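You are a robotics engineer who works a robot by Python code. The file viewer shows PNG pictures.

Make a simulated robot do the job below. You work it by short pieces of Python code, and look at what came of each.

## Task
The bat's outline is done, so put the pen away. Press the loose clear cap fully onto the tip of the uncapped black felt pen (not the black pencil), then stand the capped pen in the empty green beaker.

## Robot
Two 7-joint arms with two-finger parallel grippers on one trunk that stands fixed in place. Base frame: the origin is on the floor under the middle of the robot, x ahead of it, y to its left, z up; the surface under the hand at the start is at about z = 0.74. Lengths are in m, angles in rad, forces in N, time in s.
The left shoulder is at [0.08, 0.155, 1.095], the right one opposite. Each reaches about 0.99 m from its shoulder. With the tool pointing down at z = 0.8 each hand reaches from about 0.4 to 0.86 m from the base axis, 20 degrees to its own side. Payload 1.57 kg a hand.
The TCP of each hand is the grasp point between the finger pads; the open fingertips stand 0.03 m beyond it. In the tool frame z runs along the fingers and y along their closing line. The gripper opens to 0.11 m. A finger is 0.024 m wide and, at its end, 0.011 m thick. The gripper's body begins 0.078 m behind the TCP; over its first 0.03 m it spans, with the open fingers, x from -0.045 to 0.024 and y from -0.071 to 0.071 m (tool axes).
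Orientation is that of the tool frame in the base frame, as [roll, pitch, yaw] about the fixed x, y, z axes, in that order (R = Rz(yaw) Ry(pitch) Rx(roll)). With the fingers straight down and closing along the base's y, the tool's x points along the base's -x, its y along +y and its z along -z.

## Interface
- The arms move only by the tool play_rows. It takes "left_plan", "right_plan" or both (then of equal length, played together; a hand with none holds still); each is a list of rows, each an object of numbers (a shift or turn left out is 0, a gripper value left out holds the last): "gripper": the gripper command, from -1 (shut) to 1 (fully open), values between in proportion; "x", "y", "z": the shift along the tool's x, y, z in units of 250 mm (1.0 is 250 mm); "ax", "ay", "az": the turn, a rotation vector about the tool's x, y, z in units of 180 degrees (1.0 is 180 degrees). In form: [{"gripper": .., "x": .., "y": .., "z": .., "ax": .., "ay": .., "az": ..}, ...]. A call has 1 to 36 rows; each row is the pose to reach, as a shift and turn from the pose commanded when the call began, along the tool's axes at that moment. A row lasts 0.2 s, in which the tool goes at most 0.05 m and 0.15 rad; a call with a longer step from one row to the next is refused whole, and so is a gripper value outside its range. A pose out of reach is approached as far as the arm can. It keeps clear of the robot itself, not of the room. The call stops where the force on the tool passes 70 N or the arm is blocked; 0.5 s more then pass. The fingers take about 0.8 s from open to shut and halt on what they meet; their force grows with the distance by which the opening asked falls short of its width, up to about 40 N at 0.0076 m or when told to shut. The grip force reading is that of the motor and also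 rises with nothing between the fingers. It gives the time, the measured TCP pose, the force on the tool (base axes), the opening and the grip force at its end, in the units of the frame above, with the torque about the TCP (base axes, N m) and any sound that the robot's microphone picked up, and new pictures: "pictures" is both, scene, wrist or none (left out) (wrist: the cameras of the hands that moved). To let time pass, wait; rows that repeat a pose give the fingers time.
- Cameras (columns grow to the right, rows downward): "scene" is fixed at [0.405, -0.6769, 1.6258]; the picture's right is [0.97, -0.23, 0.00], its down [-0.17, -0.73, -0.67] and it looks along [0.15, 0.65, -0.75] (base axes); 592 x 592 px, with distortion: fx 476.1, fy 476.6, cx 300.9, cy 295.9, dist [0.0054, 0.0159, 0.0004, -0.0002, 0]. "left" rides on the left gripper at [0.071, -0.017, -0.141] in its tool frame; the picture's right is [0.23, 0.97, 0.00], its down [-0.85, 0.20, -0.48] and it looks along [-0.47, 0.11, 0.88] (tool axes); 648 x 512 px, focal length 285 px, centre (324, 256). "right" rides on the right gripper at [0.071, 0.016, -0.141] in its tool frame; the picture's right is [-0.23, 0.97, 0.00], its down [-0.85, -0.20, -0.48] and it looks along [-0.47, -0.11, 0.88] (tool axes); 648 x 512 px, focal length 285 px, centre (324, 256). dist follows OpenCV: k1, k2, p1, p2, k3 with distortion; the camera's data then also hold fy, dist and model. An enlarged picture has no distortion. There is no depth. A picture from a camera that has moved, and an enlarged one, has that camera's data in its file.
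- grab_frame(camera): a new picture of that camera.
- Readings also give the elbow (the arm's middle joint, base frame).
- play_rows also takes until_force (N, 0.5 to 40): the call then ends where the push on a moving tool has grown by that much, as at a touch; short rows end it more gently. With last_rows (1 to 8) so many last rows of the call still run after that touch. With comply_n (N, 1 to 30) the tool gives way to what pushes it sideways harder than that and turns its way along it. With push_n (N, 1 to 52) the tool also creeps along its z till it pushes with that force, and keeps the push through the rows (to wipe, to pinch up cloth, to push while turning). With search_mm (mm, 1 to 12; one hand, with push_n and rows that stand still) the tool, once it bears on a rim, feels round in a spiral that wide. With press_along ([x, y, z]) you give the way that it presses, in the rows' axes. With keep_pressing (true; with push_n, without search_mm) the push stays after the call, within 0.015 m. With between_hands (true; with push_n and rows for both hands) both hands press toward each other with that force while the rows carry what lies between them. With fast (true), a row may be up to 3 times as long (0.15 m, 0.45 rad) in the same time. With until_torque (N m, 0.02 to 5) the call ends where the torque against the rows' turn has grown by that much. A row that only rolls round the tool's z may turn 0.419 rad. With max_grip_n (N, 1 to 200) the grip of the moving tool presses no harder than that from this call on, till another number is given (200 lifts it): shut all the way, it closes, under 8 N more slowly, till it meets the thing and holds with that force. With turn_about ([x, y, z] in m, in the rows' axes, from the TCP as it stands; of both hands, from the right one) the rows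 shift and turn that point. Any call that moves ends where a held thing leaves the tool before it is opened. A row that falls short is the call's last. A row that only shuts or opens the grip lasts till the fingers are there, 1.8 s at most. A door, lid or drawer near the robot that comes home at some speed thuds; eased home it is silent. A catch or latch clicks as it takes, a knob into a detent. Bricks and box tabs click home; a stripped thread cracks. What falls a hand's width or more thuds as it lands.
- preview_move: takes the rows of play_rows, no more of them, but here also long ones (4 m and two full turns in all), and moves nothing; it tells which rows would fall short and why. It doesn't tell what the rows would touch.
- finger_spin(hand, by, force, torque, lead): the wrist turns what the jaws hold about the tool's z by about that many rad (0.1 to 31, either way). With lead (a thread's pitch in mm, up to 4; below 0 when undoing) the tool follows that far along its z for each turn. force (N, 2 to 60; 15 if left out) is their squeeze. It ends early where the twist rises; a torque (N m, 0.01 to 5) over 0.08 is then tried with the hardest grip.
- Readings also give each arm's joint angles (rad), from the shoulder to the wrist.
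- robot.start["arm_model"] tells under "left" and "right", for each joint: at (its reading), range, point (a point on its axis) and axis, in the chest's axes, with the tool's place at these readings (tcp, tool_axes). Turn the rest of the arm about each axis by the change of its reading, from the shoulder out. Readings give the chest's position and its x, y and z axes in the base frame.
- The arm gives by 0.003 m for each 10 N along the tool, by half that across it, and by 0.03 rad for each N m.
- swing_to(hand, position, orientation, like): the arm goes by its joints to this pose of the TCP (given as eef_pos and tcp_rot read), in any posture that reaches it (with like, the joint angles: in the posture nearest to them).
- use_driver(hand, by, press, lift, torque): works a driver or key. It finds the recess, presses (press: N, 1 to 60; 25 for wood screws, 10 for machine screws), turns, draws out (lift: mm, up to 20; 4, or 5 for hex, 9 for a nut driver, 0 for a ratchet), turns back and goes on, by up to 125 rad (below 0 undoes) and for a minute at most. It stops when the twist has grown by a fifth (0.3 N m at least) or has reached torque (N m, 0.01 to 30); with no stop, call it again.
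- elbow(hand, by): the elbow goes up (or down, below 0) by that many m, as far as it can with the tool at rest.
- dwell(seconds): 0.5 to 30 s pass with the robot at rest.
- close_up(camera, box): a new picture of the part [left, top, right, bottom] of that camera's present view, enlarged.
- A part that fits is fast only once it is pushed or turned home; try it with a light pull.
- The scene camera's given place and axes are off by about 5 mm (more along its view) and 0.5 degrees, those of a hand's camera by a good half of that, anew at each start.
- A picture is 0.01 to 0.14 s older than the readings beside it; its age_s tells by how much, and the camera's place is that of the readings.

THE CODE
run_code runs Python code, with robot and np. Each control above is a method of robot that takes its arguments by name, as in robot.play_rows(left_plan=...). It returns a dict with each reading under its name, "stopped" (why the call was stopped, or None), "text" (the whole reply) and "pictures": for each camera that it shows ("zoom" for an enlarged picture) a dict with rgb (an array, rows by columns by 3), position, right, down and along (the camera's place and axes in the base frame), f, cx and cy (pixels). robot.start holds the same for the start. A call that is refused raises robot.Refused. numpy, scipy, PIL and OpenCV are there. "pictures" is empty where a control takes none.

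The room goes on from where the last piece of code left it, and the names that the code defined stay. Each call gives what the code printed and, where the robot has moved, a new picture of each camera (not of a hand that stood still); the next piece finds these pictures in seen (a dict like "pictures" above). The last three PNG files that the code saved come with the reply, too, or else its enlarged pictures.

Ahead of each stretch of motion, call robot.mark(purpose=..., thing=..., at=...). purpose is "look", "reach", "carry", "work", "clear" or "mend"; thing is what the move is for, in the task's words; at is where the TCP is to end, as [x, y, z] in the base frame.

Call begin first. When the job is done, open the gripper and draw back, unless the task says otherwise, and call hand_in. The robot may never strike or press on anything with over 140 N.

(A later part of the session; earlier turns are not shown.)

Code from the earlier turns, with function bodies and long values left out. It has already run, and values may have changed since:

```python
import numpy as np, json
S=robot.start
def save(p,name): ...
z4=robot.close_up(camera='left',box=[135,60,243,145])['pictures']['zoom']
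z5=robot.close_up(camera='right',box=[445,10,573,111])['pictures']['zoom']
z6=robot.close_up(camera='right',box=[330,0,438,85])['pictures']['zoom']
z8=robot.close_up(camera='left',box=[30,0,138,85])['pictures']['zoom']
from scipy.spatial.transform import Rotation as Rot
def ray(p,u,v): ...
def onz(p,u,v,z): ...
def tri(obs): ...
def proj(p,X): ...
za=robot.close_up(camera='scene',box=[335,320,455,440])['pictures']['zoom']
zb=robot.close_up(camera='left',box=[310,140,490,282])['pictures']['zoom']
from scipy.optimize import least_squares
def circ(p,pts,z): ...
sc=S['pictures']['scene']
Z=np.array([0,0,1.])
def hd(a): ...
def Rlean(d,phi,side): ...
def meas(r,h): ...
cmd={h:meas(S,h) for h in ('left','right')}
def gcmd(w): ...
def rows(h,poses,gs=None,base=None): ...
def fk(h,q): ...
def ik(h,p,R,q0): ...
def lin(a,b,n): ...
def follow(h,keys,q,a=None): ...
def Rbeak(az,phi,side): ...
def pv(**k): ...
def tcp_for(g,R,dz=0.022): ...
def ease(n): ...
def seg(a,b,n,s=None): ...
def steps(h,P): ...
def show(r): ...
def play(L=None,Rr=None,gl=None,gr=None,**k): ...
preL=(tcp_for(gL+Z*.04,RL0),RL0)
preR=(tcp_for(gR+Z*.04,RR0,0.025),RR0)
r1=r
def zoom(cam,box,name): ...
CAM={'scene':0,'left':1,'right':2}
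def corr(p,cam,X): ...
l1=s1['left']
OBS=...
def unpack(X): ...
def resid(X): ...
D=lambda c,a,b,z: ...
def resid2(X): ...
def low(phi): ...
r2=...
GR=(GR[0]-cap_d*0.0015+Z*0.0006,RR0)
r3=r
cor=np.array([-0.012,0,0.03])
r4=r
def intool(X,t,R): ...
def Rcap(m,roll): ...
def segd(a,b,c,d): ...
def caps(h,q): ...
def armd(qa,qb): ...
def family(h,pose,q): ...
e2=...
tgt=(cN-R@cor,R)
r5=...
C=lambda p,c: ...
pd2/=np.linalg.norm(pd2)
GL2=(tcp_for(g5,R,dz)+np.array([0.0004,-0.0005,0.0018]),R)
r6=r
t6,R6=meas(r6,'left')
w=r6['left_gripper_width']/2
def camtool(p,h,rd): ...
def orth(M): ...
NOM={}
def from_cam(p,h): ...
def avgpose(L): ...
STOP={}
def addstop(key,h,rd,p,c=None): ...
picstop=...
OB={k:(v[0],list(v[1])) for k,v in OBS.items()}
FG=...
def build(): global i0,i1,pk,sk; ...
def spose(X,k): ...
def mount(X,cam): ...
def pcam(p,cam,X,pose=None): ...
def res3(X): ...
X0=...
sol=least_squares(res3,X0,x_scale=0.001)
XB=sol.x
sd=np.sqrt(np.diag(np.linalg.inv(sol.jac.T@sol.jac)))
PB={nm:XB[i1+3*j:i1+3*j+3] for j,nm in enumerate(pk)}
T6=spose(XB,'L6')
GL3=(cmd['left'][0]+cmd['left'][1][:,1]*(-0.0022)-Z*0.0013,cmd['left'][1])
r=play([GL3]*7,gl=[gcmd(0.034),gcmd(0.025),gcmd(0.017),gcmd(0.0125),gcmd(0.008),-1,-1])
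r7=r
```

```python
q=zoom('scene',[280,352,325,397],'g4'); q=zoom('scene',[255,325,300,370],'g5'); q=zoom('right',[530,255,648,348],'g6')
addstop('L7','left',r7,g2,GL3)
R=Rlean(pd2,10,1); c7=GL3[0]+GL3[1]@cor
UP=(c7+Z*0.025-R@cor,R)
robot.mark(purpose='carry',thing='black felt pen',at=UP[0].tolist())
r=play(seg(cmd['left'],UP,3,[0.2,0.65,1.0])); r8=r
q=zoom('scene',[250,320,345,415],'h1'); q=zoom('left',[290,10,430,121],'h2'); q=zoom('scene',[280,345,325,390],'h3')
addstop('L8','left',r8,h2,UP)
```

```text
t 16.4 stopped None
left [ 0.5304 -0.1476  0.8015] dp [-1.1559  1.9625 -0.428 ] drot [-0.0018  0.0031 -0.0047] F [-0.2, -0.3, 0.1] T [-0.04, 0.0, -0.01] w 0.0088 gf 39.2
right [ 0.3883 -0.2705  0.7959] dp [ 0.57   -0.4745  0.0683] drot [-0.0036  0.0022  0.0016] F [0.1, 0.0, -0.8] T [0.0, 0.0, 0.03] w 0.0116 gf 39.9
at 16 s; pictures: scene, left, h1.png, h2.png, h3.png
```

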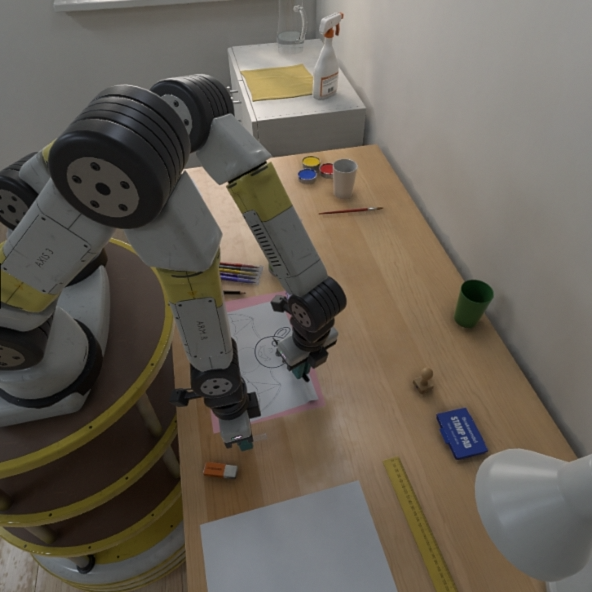

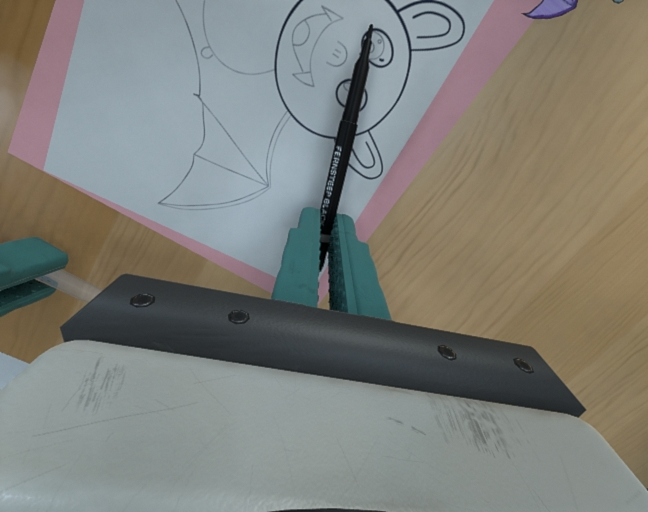

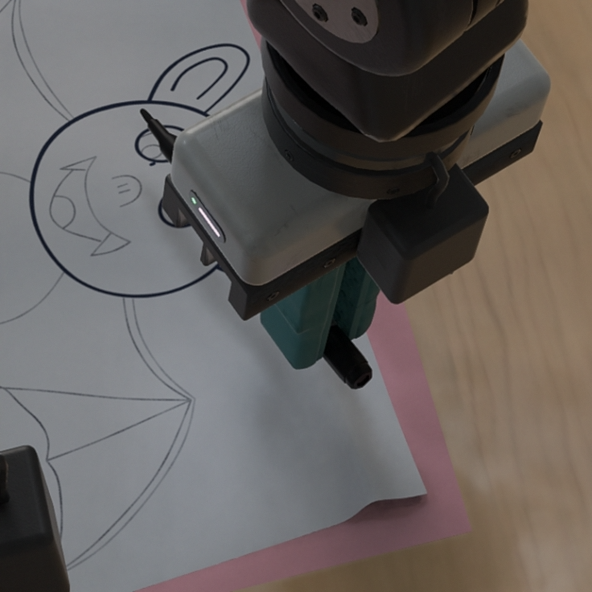

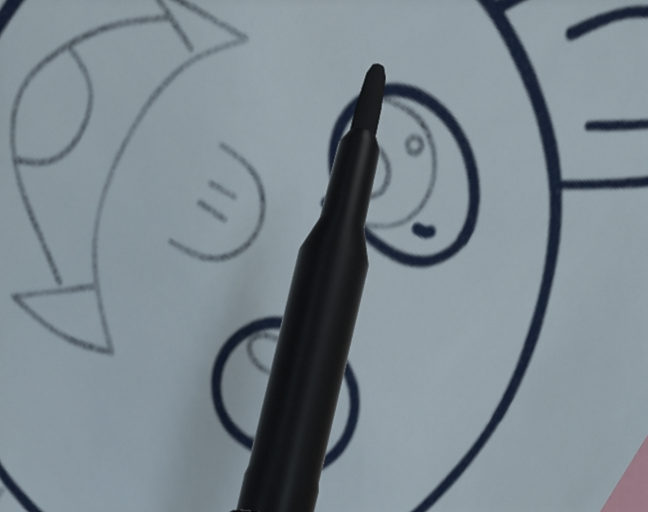

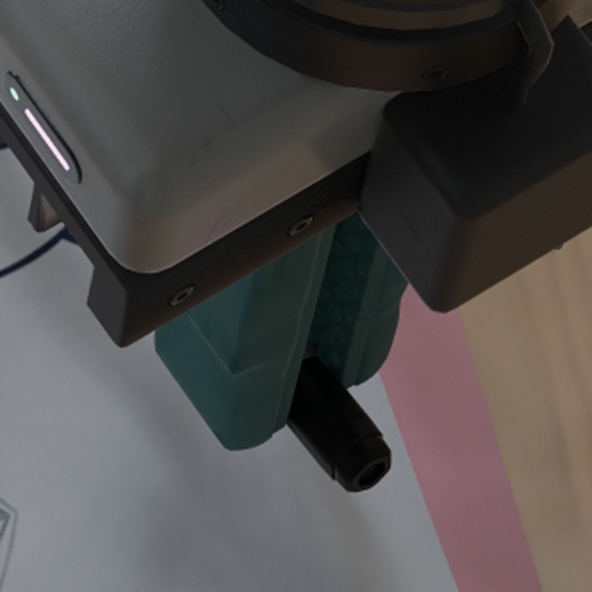

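```python
q=zoom('left',[260,110,420,280],'h4'); q=zoom('scene',[255,320,300,365],'h5'); q=zoom('left',[0,215,120,325],'h6'); q=zoom('right',[260,185,400,296],'h7'); q=zoom('scene',[232,415,277,460],'h8')
T8=STOP['L8']; T7=STOP['L7']
for T,tl,ts,bs,pics in ((T7,(g2,377,60),(g1,148,159),(g1,365,414),0),(T8,(h2,378,64),(h1,141,109),(h3,371,473),0)):
    a=tri([(pcam(tl[0],'left',XB,T),*tl[1:]),(pcam(ts[0],'scene',XB),*ts[1:])]); tT=intool(a[0],*T)
    o,dd=ray(pcam(bs[0],'scene',XB),*bs[1:]); o=intool(o,*T); dd=T[1].T@dd; bT=o-dd*o[1]/dd[1]
    print(tT,a[1],bT,np.linalg.norm(tT-bT))
for sy in (-1,1): print(proj(pcam(h3,'scene',XB),T8[0]+T8[1]@np.array([-0.0118,sy*0.0053,0.03])))
for nm in ('h4','h7','h8'): save(globals()[nm],nm+'x.png')
```

```text
[ 0.1087 -0.0001  0.0471] [0.0001 0.0001] [-0.0263  0.      0.0233] 0.13706535121861363
[0.1091 0.0003 0.0502] [0.0001 0.0001] [-0.0271  0.      0.0263] 0.13827613271051864
[287.3411 423.4769]
[340.9647 391.1716]
at 16 s; pictures: h4x.png, h7x.png, h8x.png
```

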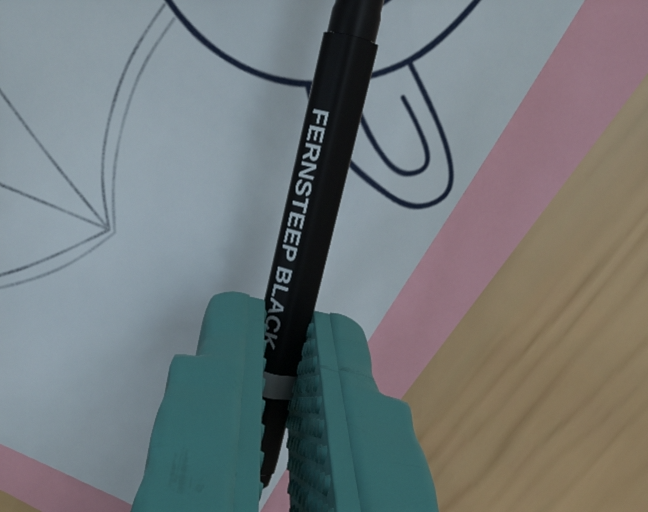

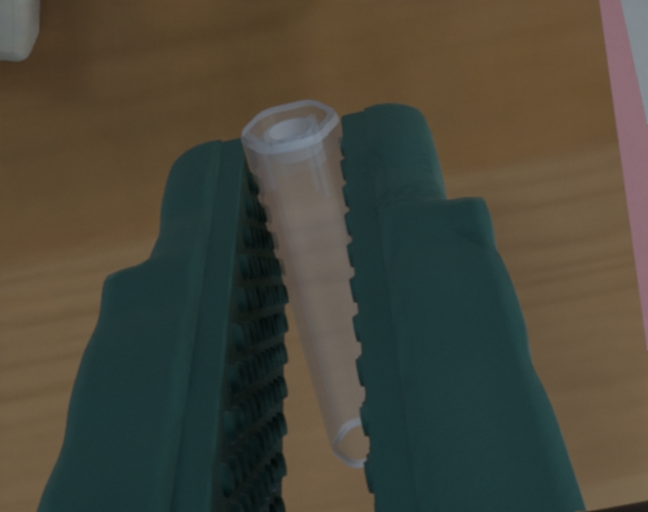

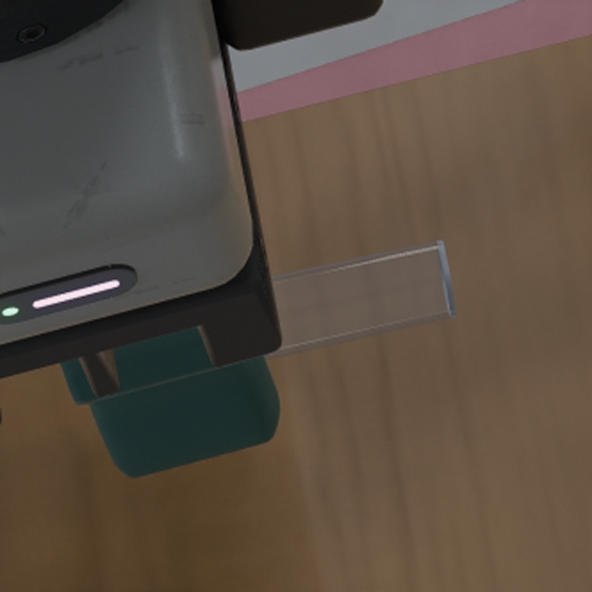

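```python
r=robot.dwell(seconds=1.0); show(r)
q=zoom('left',[290,10,430,121],'i2'); q=zoom('left',[240,160,400,286],'i1'); q=zoom('scene',[280,345,325,390],'i3')
```

```text
t 17.4 stopped None
left [ 0.5303 -0.1476  0.801 ] dp [-1.2559  1.9625 -0.928 ] drot [-0.0022  0.004  -0.0025] F [-0.6, 0.2, 0.0] T [0.01, 0.0, 0.0] w 0.0088 gf 39.1
right [ 0.3883 -0.2705  0.7958] dp [ 0.57   -0.4745 -0.0317] drot [-0.0036  0.0022  0.0016] F [-0.1, 0.7, -0.4] T [0.01, 0.01, -0.02] w 0.0116 gf 40.2
at 17 s; pictures: scene, i2.png, i1.png, i3.png
```

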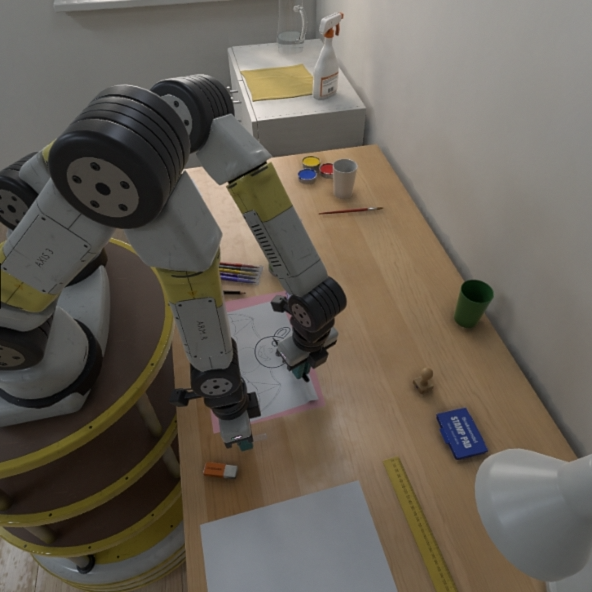

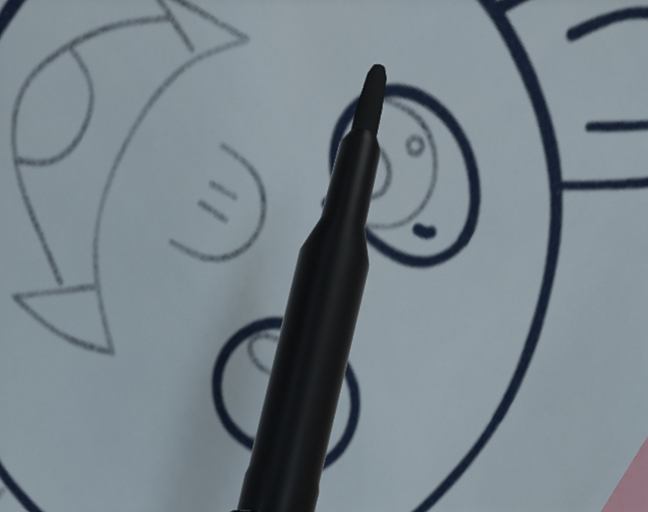

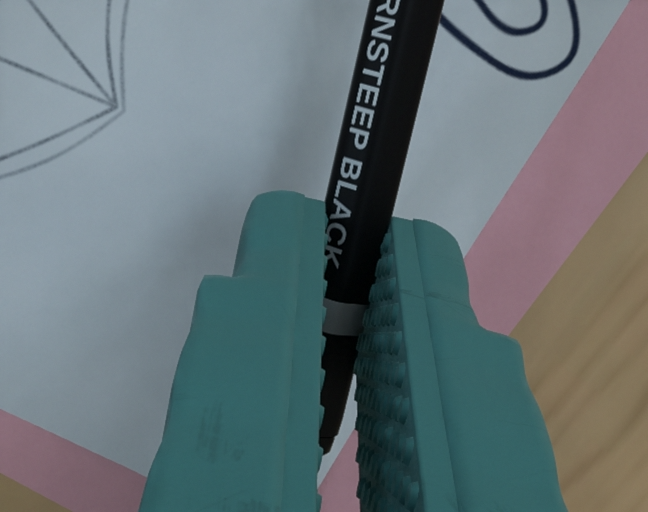

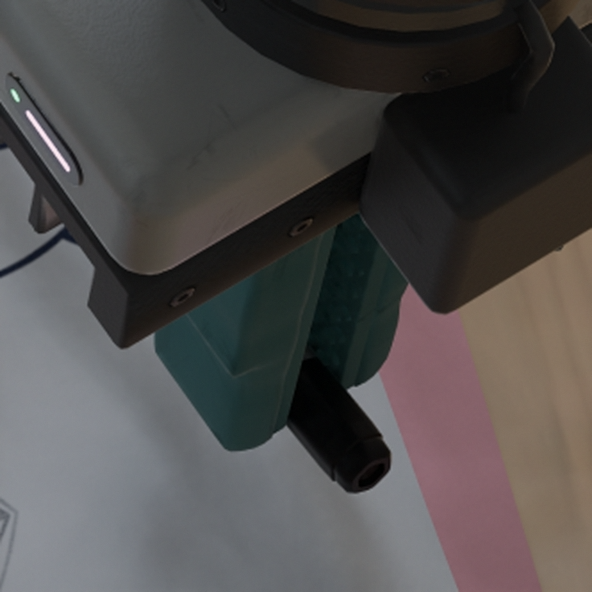

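```python
r9=r
I=(np.zeros(3),np.eye(3))
def toolray(p,h,u,v): return ray(pcam(p,h,XB,I),u,v)
oE,dE=toolray(h7,'right',291,127); oM,dM=toolray(h7,'right',360,443)
T4=spose(XB,'R4'); T3=spose(XB,'R3')
print('from table',intool(PB['capend'],*T3),intool(PB['mouth'],*T3))
m=tri([(pcam(h7,'right',XB,T4),360,443),(pcam(h8,'scene',XB),447,279)]); print('mouth',intool(m[0],*T4),m)
for zz in (0.024,0.025,0.026,0.027): print(oE+dE*(zz-oE[2])/dE[2],oM+dM*(zz+0.0047-oM[2])/dM[2])
endT=oE+dE*(0.0253-oE[2])/dE[2]; mouthT=oM+dM*(0.030-oM[2])/dM[2]; endT[1]=0; mouthT[1]=0
capT=(mouthT-endT)/np.linalg.norm(mouthT-endT)
tipT=np.array([0.109,0.0,0.0495]); buttT=np.array([-0.0271,0,0.0258]); penT=(tipT-buttT)/np.linalg.norm(tipT-buttT)
mW=T4[0]+T4[1]@mouthT; aW=T4[1]@capT; print(mW,aW)
def align(a,b):
    v=np.cross(a,b); return Rot.from_rotvec(v/np.linalg.norm(v)*np.arctan2(np.linalg.norm(v),a@b)).as_matrix()
def Lpose(mW,aW,roll,gap):
    h_=-aW*[1,1,0]; h_/=np.linalg.norm(h_); R=Rlean(h_,10,1); R=align(R@penT,-aW)@R; R=Rot.from_rotvec(-aW*np.radians(roll)).as_matrix()@R
    return (mW+aW*gap-R@tipT,R)
qL=np.array(r9['left_joint angles']); qR=np.array(r9['right_joint angles'])
for roll in (0,15,30,40):
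    A=Lpose(mW,aW,roll,0.012); B=Lpose(mW,aW,roll,-0.055)
    q1,e1=ik('left',*A,qL); q2,e2=ik('left',*B,q1)
    print(roll,A[0],A[1][:,2],q2,round(e2,3),armd(q1,qR),armd(q2,qR)); print('   ',pv(left_plan=rows('left',[A,B])))
```

```text
from table [ 0.0135 -0.0006  0.0254] [-0.0404 -0.001   0.0299]
mouth [-0.04   -0.0008  0.028 ] (array([ 0.43  , -0.27  ,  0.7708]), array([0.0009, 0.0009]))
[0.014  0.0002 0.024 ] [-0.0398 -0.0015  0.0287]
[0.0136 0.0001 0.025 ] [-0.0404 -0.0016  0.0297]
[ 0.0133 -0.      0.026 ] [-0.0411 -0.0017  0.0307]
[ 0.0129 -0.0001  0.027 ] [-0.0417 -0.0018  0.0317]
[ 0.4308 -0.2692  0.7689] [ 0.9999  0.0104 -0.0015]
0 [ 0.5587 -0.2679  0.7987] [-0.173  -0.0018 -0.9849] [-0.6629  1.1347  0.1155  1.3653 -0.1373  0.8846  0.8488] 0.0 (np.float64(0.07135988838780015), 5, 3) (np.float64(0.004720971372981657), 5, 3)
    every row is in reach
15 [ 0.5587 -0.2601  0.7977] [-0.1703 -0.2568 -0.9513] [-0.4929  1.0639  0.2184  1.5704 -0.0151  0.6005  0.623 ] 0.0 (np.float64(0.07871955657822839), 5, 3) (np.float64(0.018151438559565816), 5, 3)
    every row is in reach
30 [ 0.5586 -0.2529  0.7947] [-0.1677 -0.4944 -0.8529] [-0.2286  1.0899  0.4263  1.7103  0.0677  0.3849  0.3525] 0.0 (np.float64(0.09427298271524479), 5, 4) (np.float64(0.03763332515894838), 5, 4)
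    every row is in reach
40 [ 0.5585 -0.2486  0.7917] [-0.1661 -0.635  -0.7544] [-0.0241  1.1773  0.5947  1.7664  0.064   0.2901  0.1852] 0.0 (np.float64(0.10091718416634254), 5, 4) (np.float64(0.04799280374535633), 5, 4)
    every row is in reach
at 17 s; pictures: scene
```

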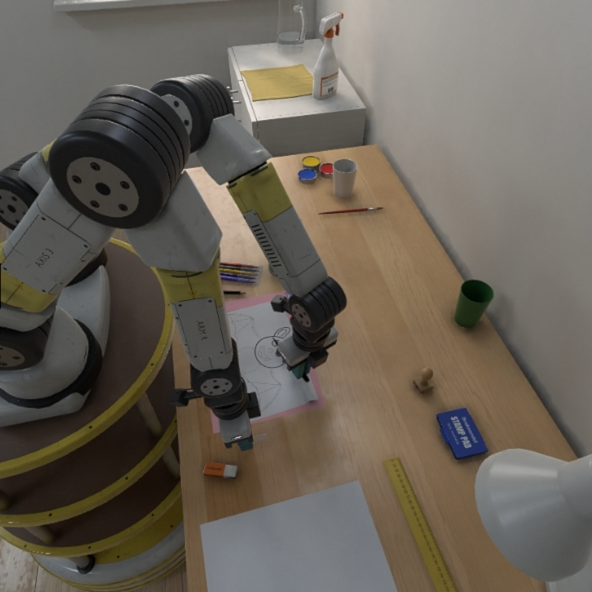

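```python
mW=np.array([0.4305,-0.2700,0.7695]); aW=np.array([1,0.0,0.0])
A=Lpose(mW,aW,30,0.008)
n=14; s=ease(n); PL=[(p+np.array([0.012,0,0.008])*np.sin(np.pi*t),R) for (p,R),t in zip(seg(cmd['left'],A,n),s)]
print(steps('left',PL)); q_=qL
for p,R in PL:
    q_,e=ik('left',p,R,q_); print(p+R@tipT,round(float(armd(q_,qR)[0]),3))
t=pv(left_plan=rows('left',PL)); print(t)
if 'every row' in t and min((p+R@tipT)[2] for p,R in PL)>0.762:
    robot.mark(purpose='carry',thing='black felt pen to the clear cap',at=A[0].tolist())
    r=play(PL); r10=r
    q=zoom('scene',[250,412,300,462],'j1'); q=zoom('left',[310,0,418,85],'j2'); q=zoom('right',[280,240,388,325],'j3')
```

```text
(np.float64(0.011637462942266173), 0.13667525309365158)
[ 0.487  -0.0446  0.7719] 0.062
[ 0.4841 -0.0517  0.7712] 0.067
[ 0.4798 -0.0633  0.7705] 0.074
[ 0.4746 -0.0789  0.7698] 0.082
[ 0.4688 -0.0983  0.7693] 0.089
[ 0.4628 -0.1208  0.7689] 0.097
[ 0.4568 -0.1454  0.7686] 0.105
[ 0.4512 -0.1711  0.7684] 0.112
[ 0.4464 -0.1963  0.7683] 0.116
[ 0.4427 -0.2198  0.7683] 0.111
[ 0.4403 -0.2401  0.7686] 0.103
[ 0.4391 -0.256   0.769 ] 0.097
[ 0.4386 -0.2663  0.7693] 0.092
[ 0.4385 -0.27    0.7695] 0.091
every row is in reach
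t 20.5 stopped None
left [ 0.5539 -0.2558  0.7941] dp [-0.476  -0.8333 -1.4385] drot [-0.0047 -0.0027  0.0039] F [-0.2, 0.0, 0.5] T [-0.01, -0.04, -0.01] w 0.0088 gf 39.0
right [ 0.3883 -0.2704  0.7958] dp [ 0.57   -0.3745 -0.0317] drot [-0.0036  0.0022  0.0016] F [-0.1, 0.2, -0.3] T [0.0, -0.02, 0.04] w 0.0116 gf 40.0
at 21 s; pictures: scene, left, j1.png, j2.png, j3.png
```

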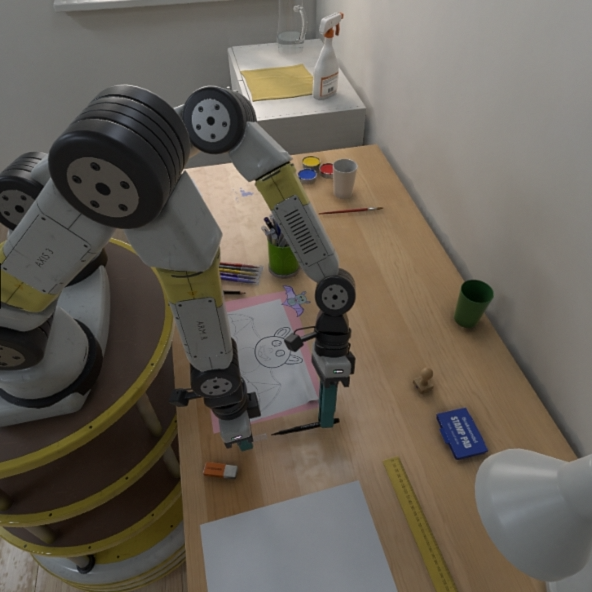

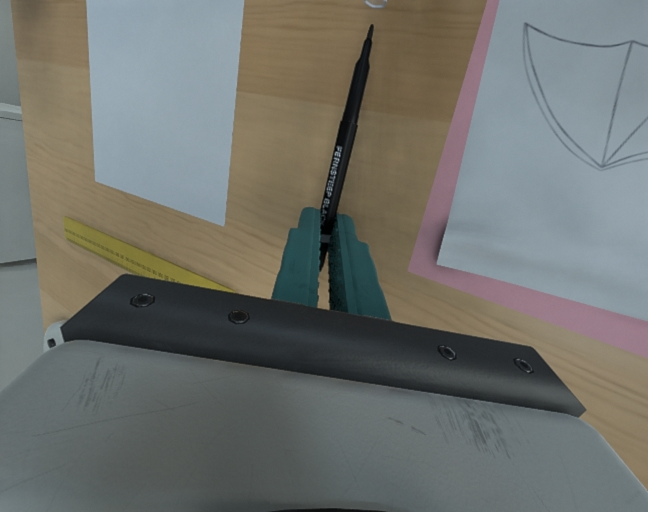

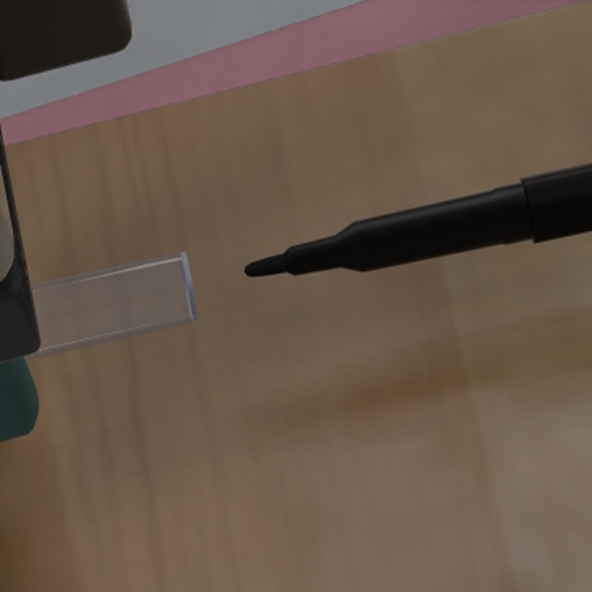

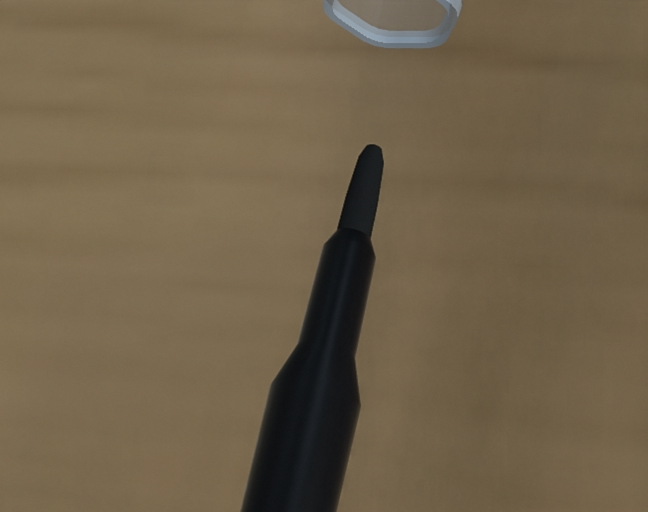

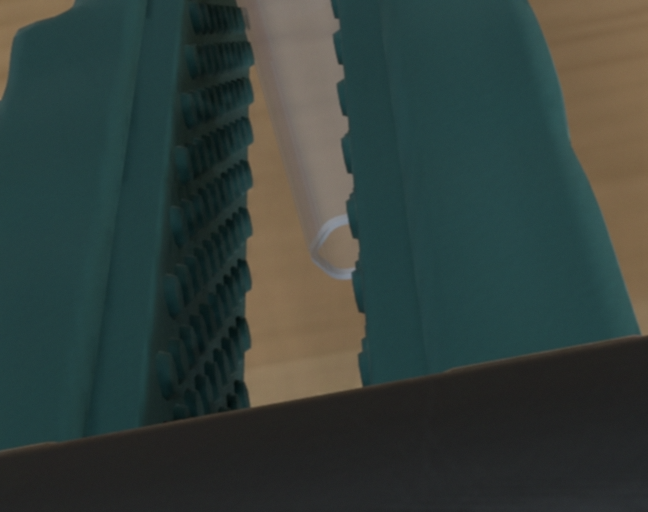

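```python
p0,R0=cmd['left']; lat=np.array([0,-0.00115,0.00045])
PL=[(p0+lat*a-aW*d,R0) for a,d in ((0.5,0.002),(1,0.007),(1,0.013),(1,0.019),(1,0.022))]
robot.mark(purpose='work',thing='clear cap onto the black felt pen',at=(p0+lat-aW*0.057).tolist())
r=play(PL); r11=r
q=zoom('scene',[250,412,300,462],'k1'); q=zoom('left',[300,0,440,111],'k2'); q=zoom('right',[280,240,388,325],'k3')
```

```text
t 21.8 stopped None
left [ 0.5318 -0.256   0.795 ] dp [-0.576   0.1167 -0.9885] drot [-0.0047 -0.0027  0.0019] F [0.2, -0.5, 0.0] T [-0.01, 0.02, 0.02] w 0.0088 gf 39.8
right [ 0.3883 -0.2704  0.7959] dp [ 0.57   -0.3745  0.0683] drot [-0.0036  0.0022  0.0016] F [0.5, -0.3, -0.5] T [0.01, 0.02, -0.01] w 0.0116 gf 40.0
at 22 s; pictures: scene, left, k1.png, k2.png, k3.png
```

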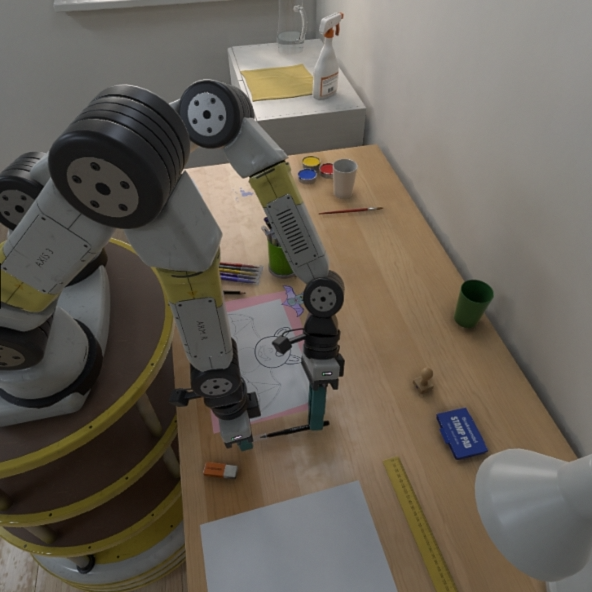

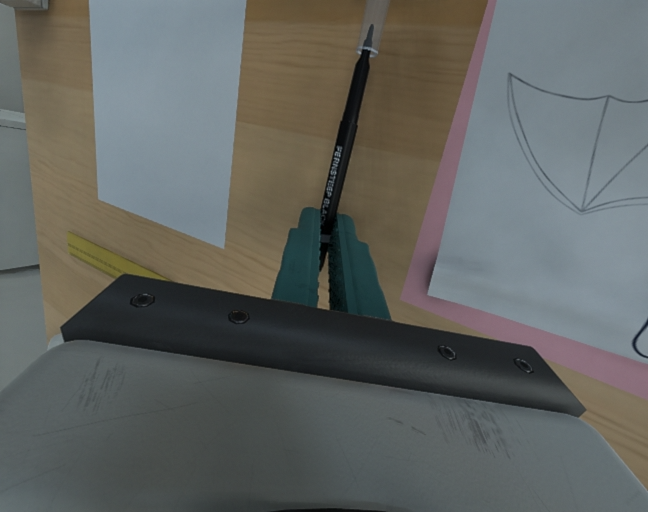

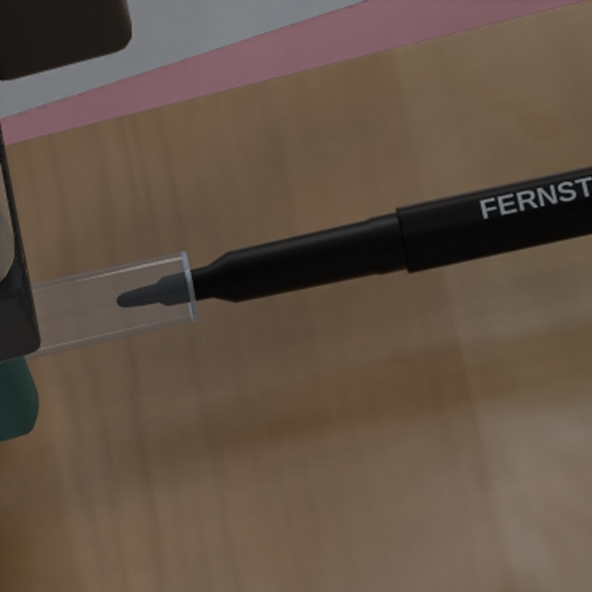

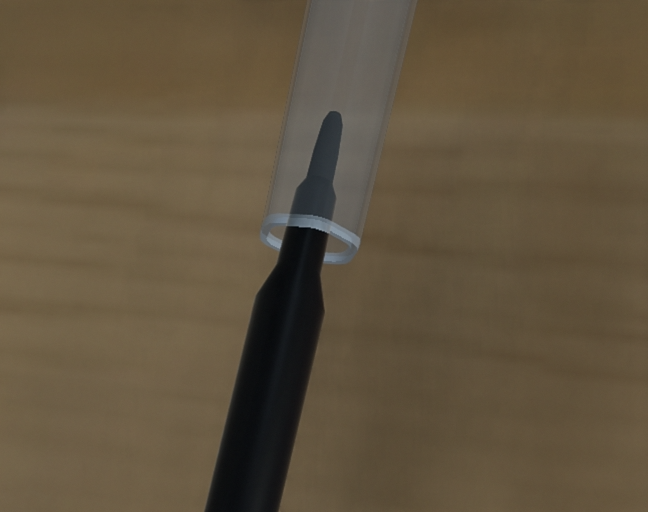

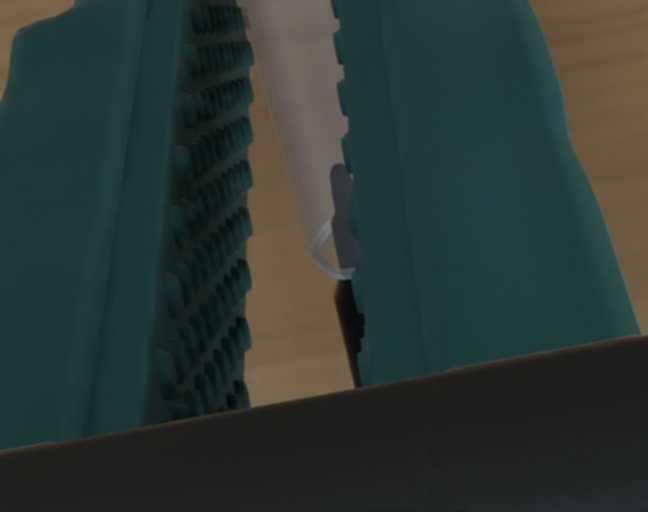

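```python
p0,R0=cmd['left']; lat=np.array([0,0.0001,-0.0008])
PL=[(p0+lat*a-aW*d/1000,R0) for a,d in ((0.7,1.5),(1,5),(1,9.5),(1,14),(1,18.5),(1,23),(1,26.5),(1,29),(1,30.5),(1,32),(1,33),(1,34),(1,35))]
r=play(PL,until_force=6); r12=r; print(r['text'])
q=zoom('scene',[240,412,290,462],'m1'); q=zoom('left',[280,10,440,160],'m2'); q=zoom('scene',[230,380,340,490],'m3')
```

```text
t 24.7 stopped None
left [ 0.4995 -0.2558  0.7949] dp [ 2.124   0.2167 -0.2885] drot [-0.0047 -0.0027  0.0019] F [2.9, -0.5, -0.1] T [0.01, 0.0, 0.01] w 0.0088 gf 39.3
right [ 0.388  -0.2701  0.7962] dp [ 0.27   -0.0745  0.3683] drot [-0.0036  0.0082 -0.0024] F [-2.2, -1.1, -0.5] T [0.0, 0.1, -0.02] w 0.0116 gf 40.1
time_s: 24.7
left_eef_pos: [0.4995, -0.2558, 0.7949]
left_tcp_rot: [-2.607, -0.146, 3.056]
left_ft_force: [2.9, -0.5, -0.1]
left_wrist_torque: [0.01, 0.0, 0.01]
left_gripper_width: 0.0088
left_grip_force: 39.3
left_joint angles: [-0.241, 1.089, 0.41, 1.698, 0.105, 0.394, 0.309]
left_elbow: [0.4303, 0.08, 1.2604]
right_eef_pos: [0.388, -0.2701, 0.7962]
right_tcp_rot: [-3.138, 0.079, -3.136]
right_ft_force: [-2.2, -1.1, -0.5]
right_wrist_torque: [0.0, 0.1, -0.02]
right_gripper_width: 0.0116
right_grip_force: 40.1
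right_joint angles: [0.162, 0.595, -0.264, 2.498, -0.328, -0.08, -0.056]
right_elbow: [0.324, -0.2562, 1.3871]
left joints allow a turn about the tool's z of: [4.363, -3.491]
chest position: [0.084, -0.0014, 1.0957]
chest axes: [[1.0, 0.0, -0.0034], [0.0, 1.0, 0.001], [0.0034, -0.001, 1.0]]
at 25 s; pictures: scene, left, m1.png, m2.png, m3.png
```

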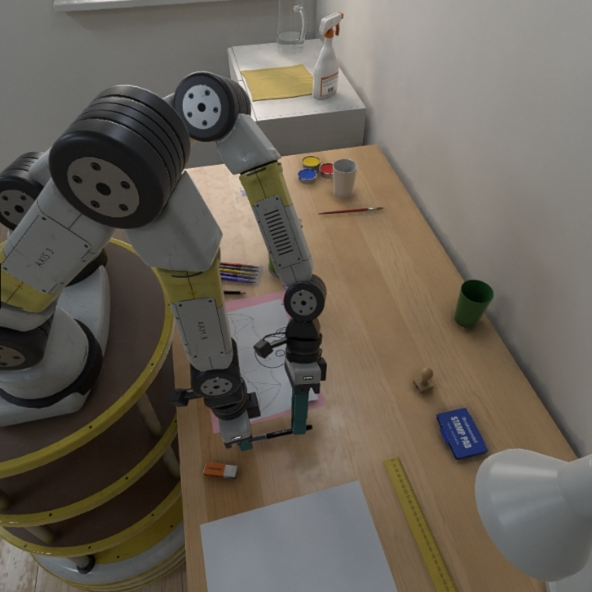

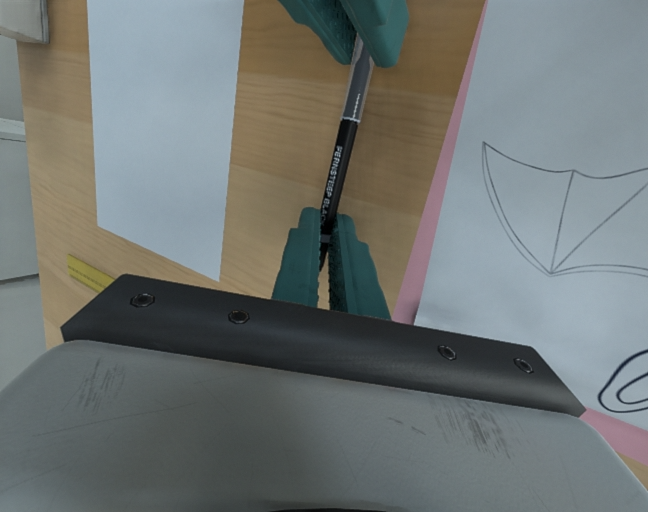

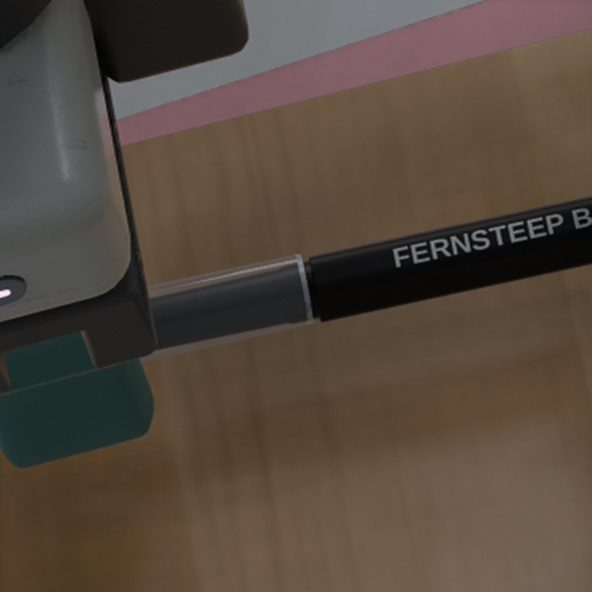

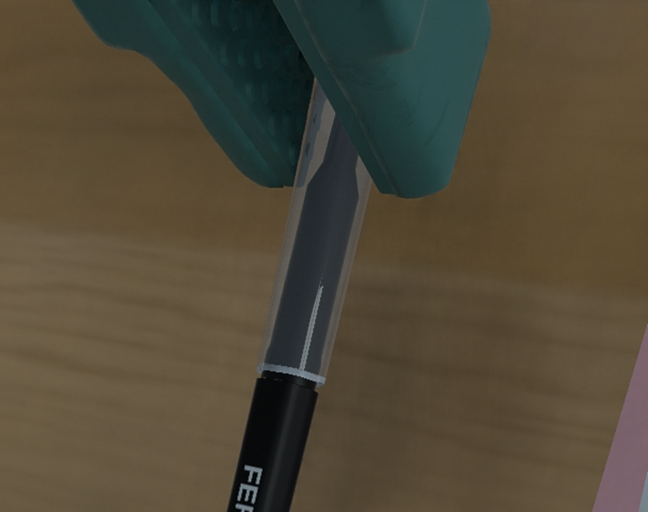

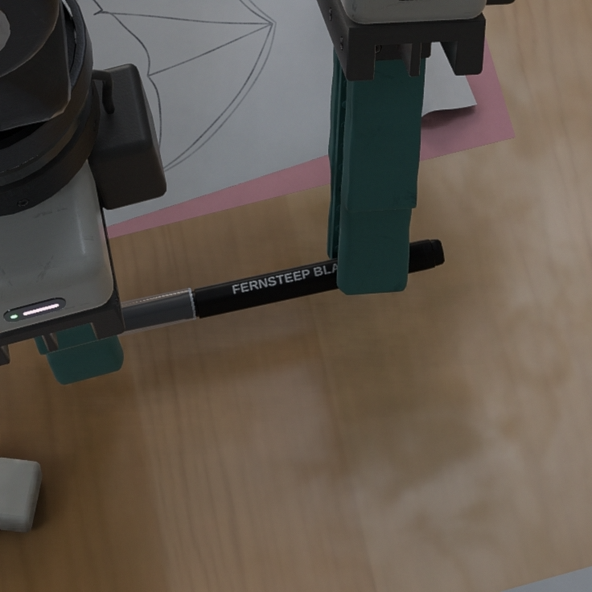

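```python
p0,R0=cmd['left']
PL=[(p0-aW*d/1000,R0) for d in (0.8,1.6,2.4,3.2,4.0,4.8,5.5)]
r=play(PL,until_force=18); r13=r; print(r['text'])
q=zoom('scene',[240,412,290,462],'n1'); q=zoom('left',[280,10,440,160],'n2'); q=zoom('scene',[230,380,340,490],'n3')
```

```text
t 26.4 stopped None
left [ 0.4965 -0.2557  0.7964] dp [4.624  0.3167 1.2115] drot [-0.0001 -0.0071  0.0032] F [6.1, 1.6, -0.5] T [0.02, -0.02, 0.05] w 0.0088 gf 39.7
right [ 0.3863 -0.2707  0.7957] dp [-1.43   -0.6745 -0.1317] drot [-0.0026  0.0082 -0.0013] F [-6.1, -0.9, -0.1] T [-0.01, 0.03, 0.0] w 0.0116 gf 39.5
time_s: 26.4
left_eef_pos: [0.4965, -0.2557, 0.7964]
left_tcp_rot: [-2.612, -0.142, 3.058]
left_ft_force: [6.1, 1.6, -0.5]
left_wrist_torque: [0.02, -0.02, 0.05]
left_gripper_width: 0.0088
left_grip_force: 39.7
left_joint angles: [-0.243, 1.082, 0.41, 1.714, 0.106, 0.379, 0.312]
left_elbow: [0.4295, 0.0793, 1.2612]
right_eef_pos: [0.3863, -0.2707, 0.7957]
right_tcp_rot: [-3.139, 0.079, -3.135]
right_ft_force: [-6.1, -0.9, -0.1]
right_wrist_torque: [-0.01, 0.03, 0.0]
right_gripper_width: 0.0116
right_grip_force: 39.5
right_joint angles: [0.162, 0.595, -0.265, 2.501, -0.328, -0.08, -0.058]
right_elbow: [0.324, -0.2562, 1.3871]
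left joints allow a turn about the tool's z of: [4.363, -3.491]
chest position: [0.084, -0.0014, 1.0957]
chest axes: [[1.0, 0.0, -0.0034], [0.0, 1.0, 0.001], [0.0034, -0.001, 1.0]]
heard: snap
at 26 s; pictures: scene, left, n1.png, n2.png, n3.png
```

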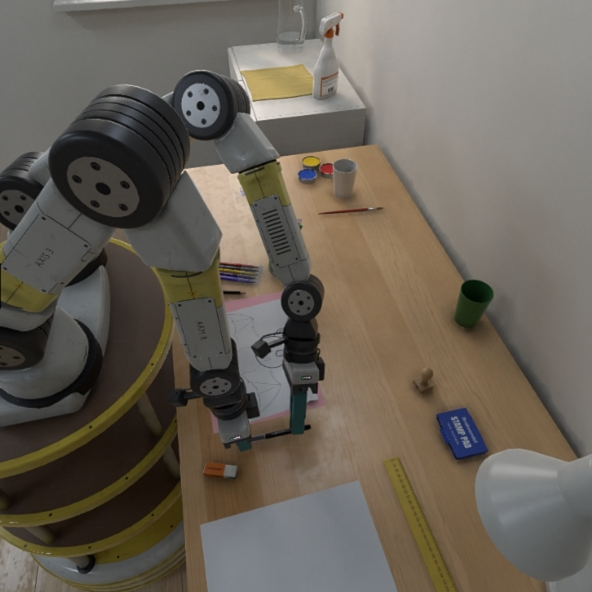

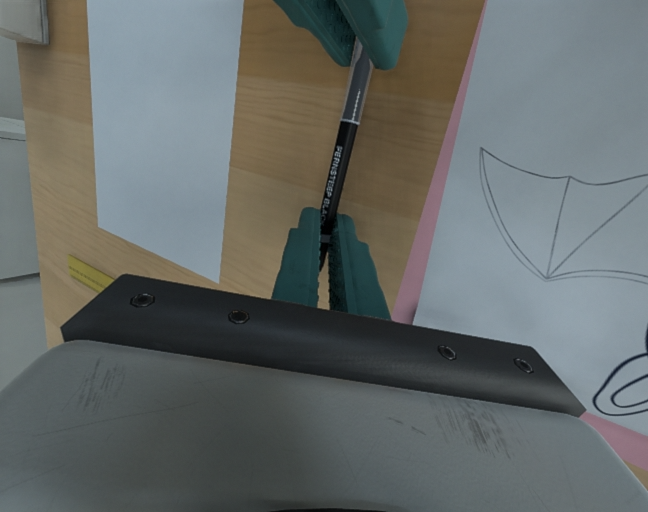

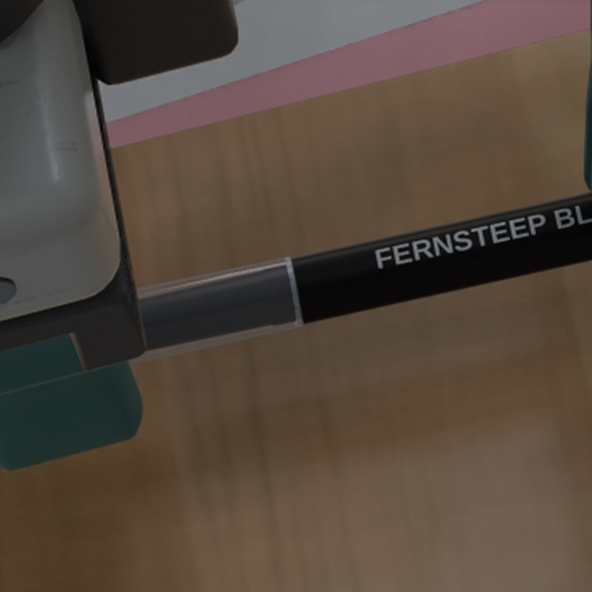

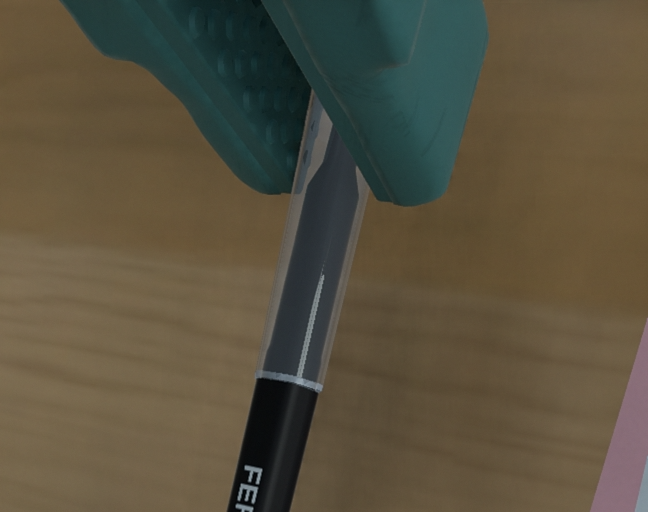

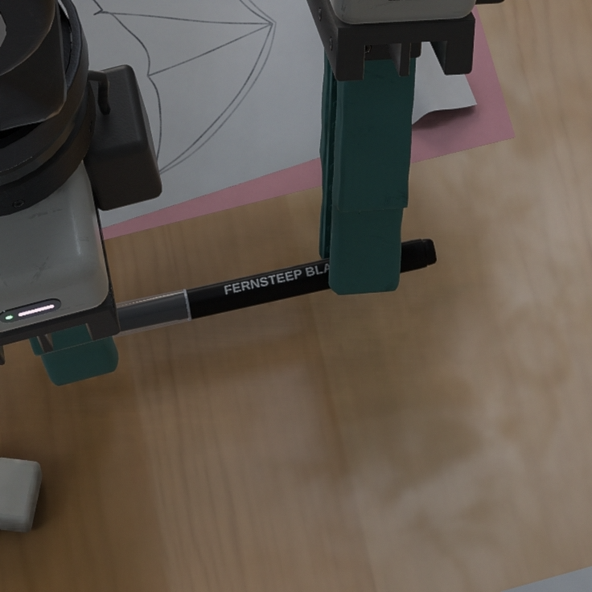

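```python
p0,R0=cmd['left']
PL=[(p0+aW*d/1000,R0) for d in (2,4,5.5,6.6,7.5,7.5,7.5)]
robot.mark(purpose='work',thing='light pull on the capped pen',at=PL[-1][0].tolist())
r=play(PL); r14=r; print(r['text'])
q=zoom('scene',[240,412,290,462],'o1'); q=zoom('left',[280,10,440,160],'o2')
```

```text
t 27.9 stopped None
left [ 0.498  -0.2548  0.7944] dp [-1.376   1.2167 -0.7885] drot [-0.0033  0.0022 -0.0012] F [-1.6, -0.1, 0.7] T [0.02, 0.1, 0.05] w 0.0088 gf 39.4
right [ 0.3896 -0.2695  0.7951] dp [ 1.87    0.5255 -0.7317] drot [-0.0036  0.0002 -0.0014] F [0.3, -0.6, -1.3] T [-0.03, -0.02, -0.05] w 0.0116 gf 39.9
time_s: 27.9
left_eef_pos: [0.498, -0.2548, 0.7944]
left_tcp_rot: [-2.608, -0.151, 3.053]
left_ft_force: [-1.6, -0.1, 0.7]
left_mean force: [-0.38, 0.3, 0.99]
left_wrist_torque: [0.02, 0.1, 0.05]
left_gripper_width: 0.0088
left_grip_force: 39.4
left_joint angles: [-0.239, 1.089, 0.41, 1.695, 0.105, 0.4, 0.309]
left_elbow: [0.4319, 0.0796, 1.258]
right_eef_pos: [0.3896, -0.2695, 0.7951]
right_tcp_rot: [-3.138, 0.087, -3.135]
right_ft_force: [0.3, -0.6, -1.3]
right_mean force: [-0.42, -0.78, -0.69]
right_wrist_torque: [-0.03, -0.02, -0.05]
right_gripper_width: 0.0116
right_grip_force: 39.9
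right_joint angles: [0.162, 0.595, -0.264, 2.496, -0.328, -0.082, -0.056]
right_elbow: [0.324, -0.2562, 1.3871]
left joints allow a turn about the tool's z of: [4.189, -3.491]
chest position: [0.084, -0.0014, 1.0957]
chest axes: [[1.0, 0.0, -0.0034], [0.0, 1.0, 0.001], [0.0034, -0.001, 1.0]]
at 28 s; pictures: scene, right, left, o1.png, o2.png
```

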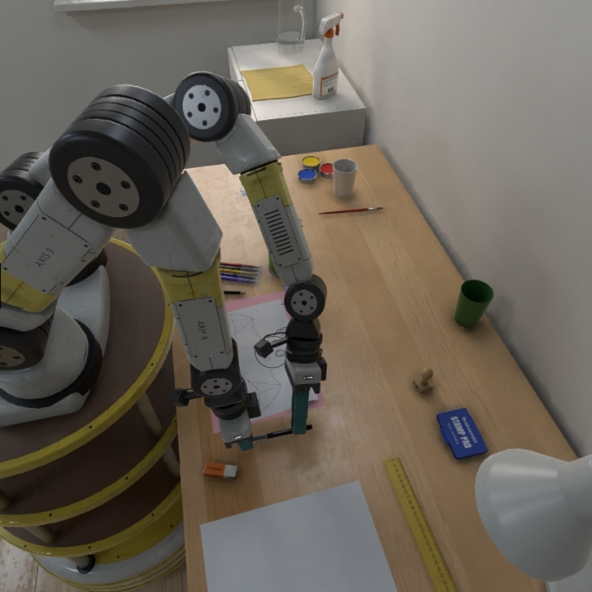

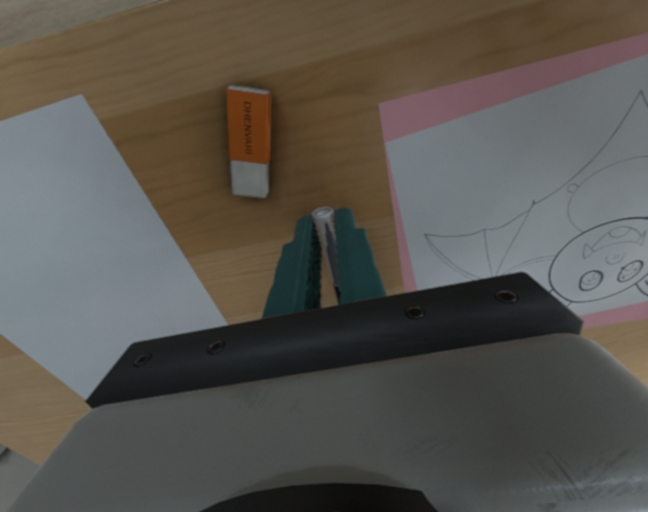

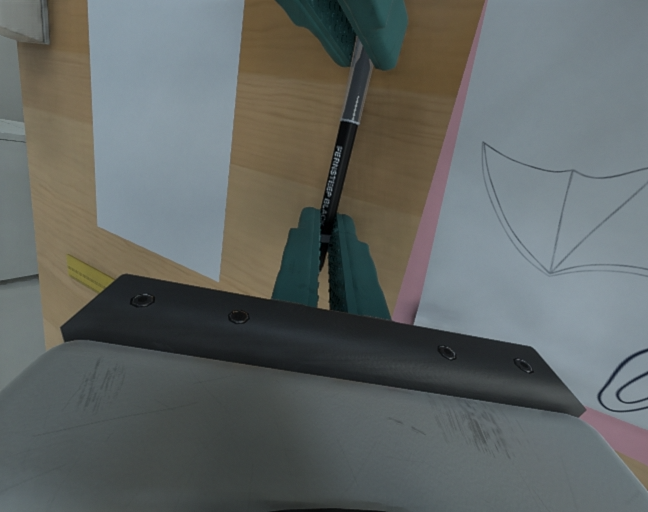

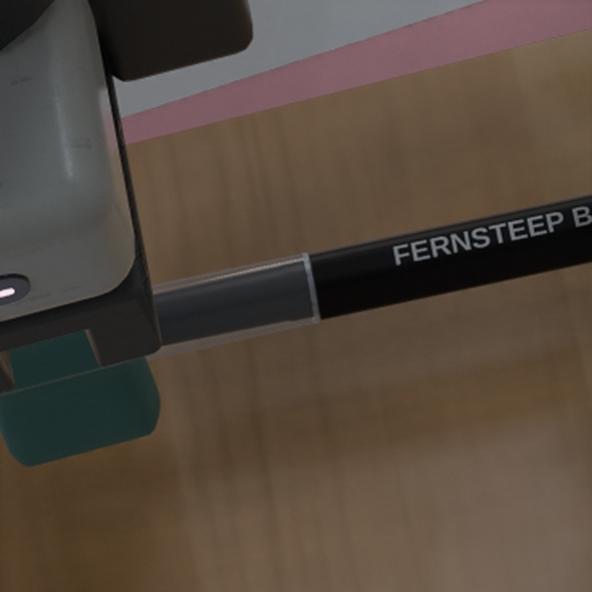

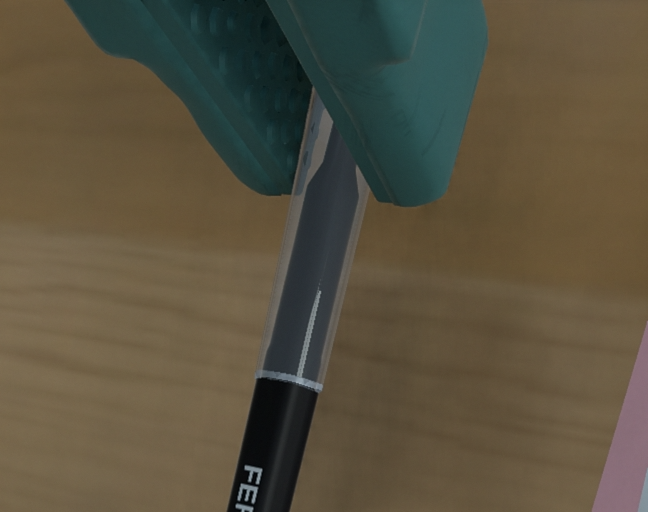

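```python
p0,R0=cmd['left']
PL=[(p0+aW*d/1000,R0) for d in (1.5,1.5,1.5,1.5)]
r=play(PL); r15=r; print(r['left_mean force'],r['right_mean force'],[l for l in r['text'].split('\n') if 'heard' in l])
q=zoom('scene',[240,412,290,462],'p1'); q=zoom('left',[280,10,440,160],'p2'); q=zoom('scene',[440,268,510,338],'p3')
```

```text
t 28.8 stopped None
left [ 0.5013 -0.2555  0.7942] dp [ 0.424   0.5167 -0.9885] drot [-0.0032  0.0032 -0.0012] F [-2.8, 0.5, 0.5] T [0.01, 0.1, 0.0] w 0.0088 gf 38.8
right [ 0.3881 -0.2684  0.795 ] dp [ 0.37    1.6255 -0.8317] drot [-0.0036  0.0002 -0.0014] F [2.5, 0.4, -1.3] T [0.0, -0.08, -0.1] w 0.0116 gf 40.4
[-2.8, 0.51, 0.67] [2.94, -0.17, -0.62] []
at 29 s; pictures: scene, p1.png, p2.png, p3.png
```

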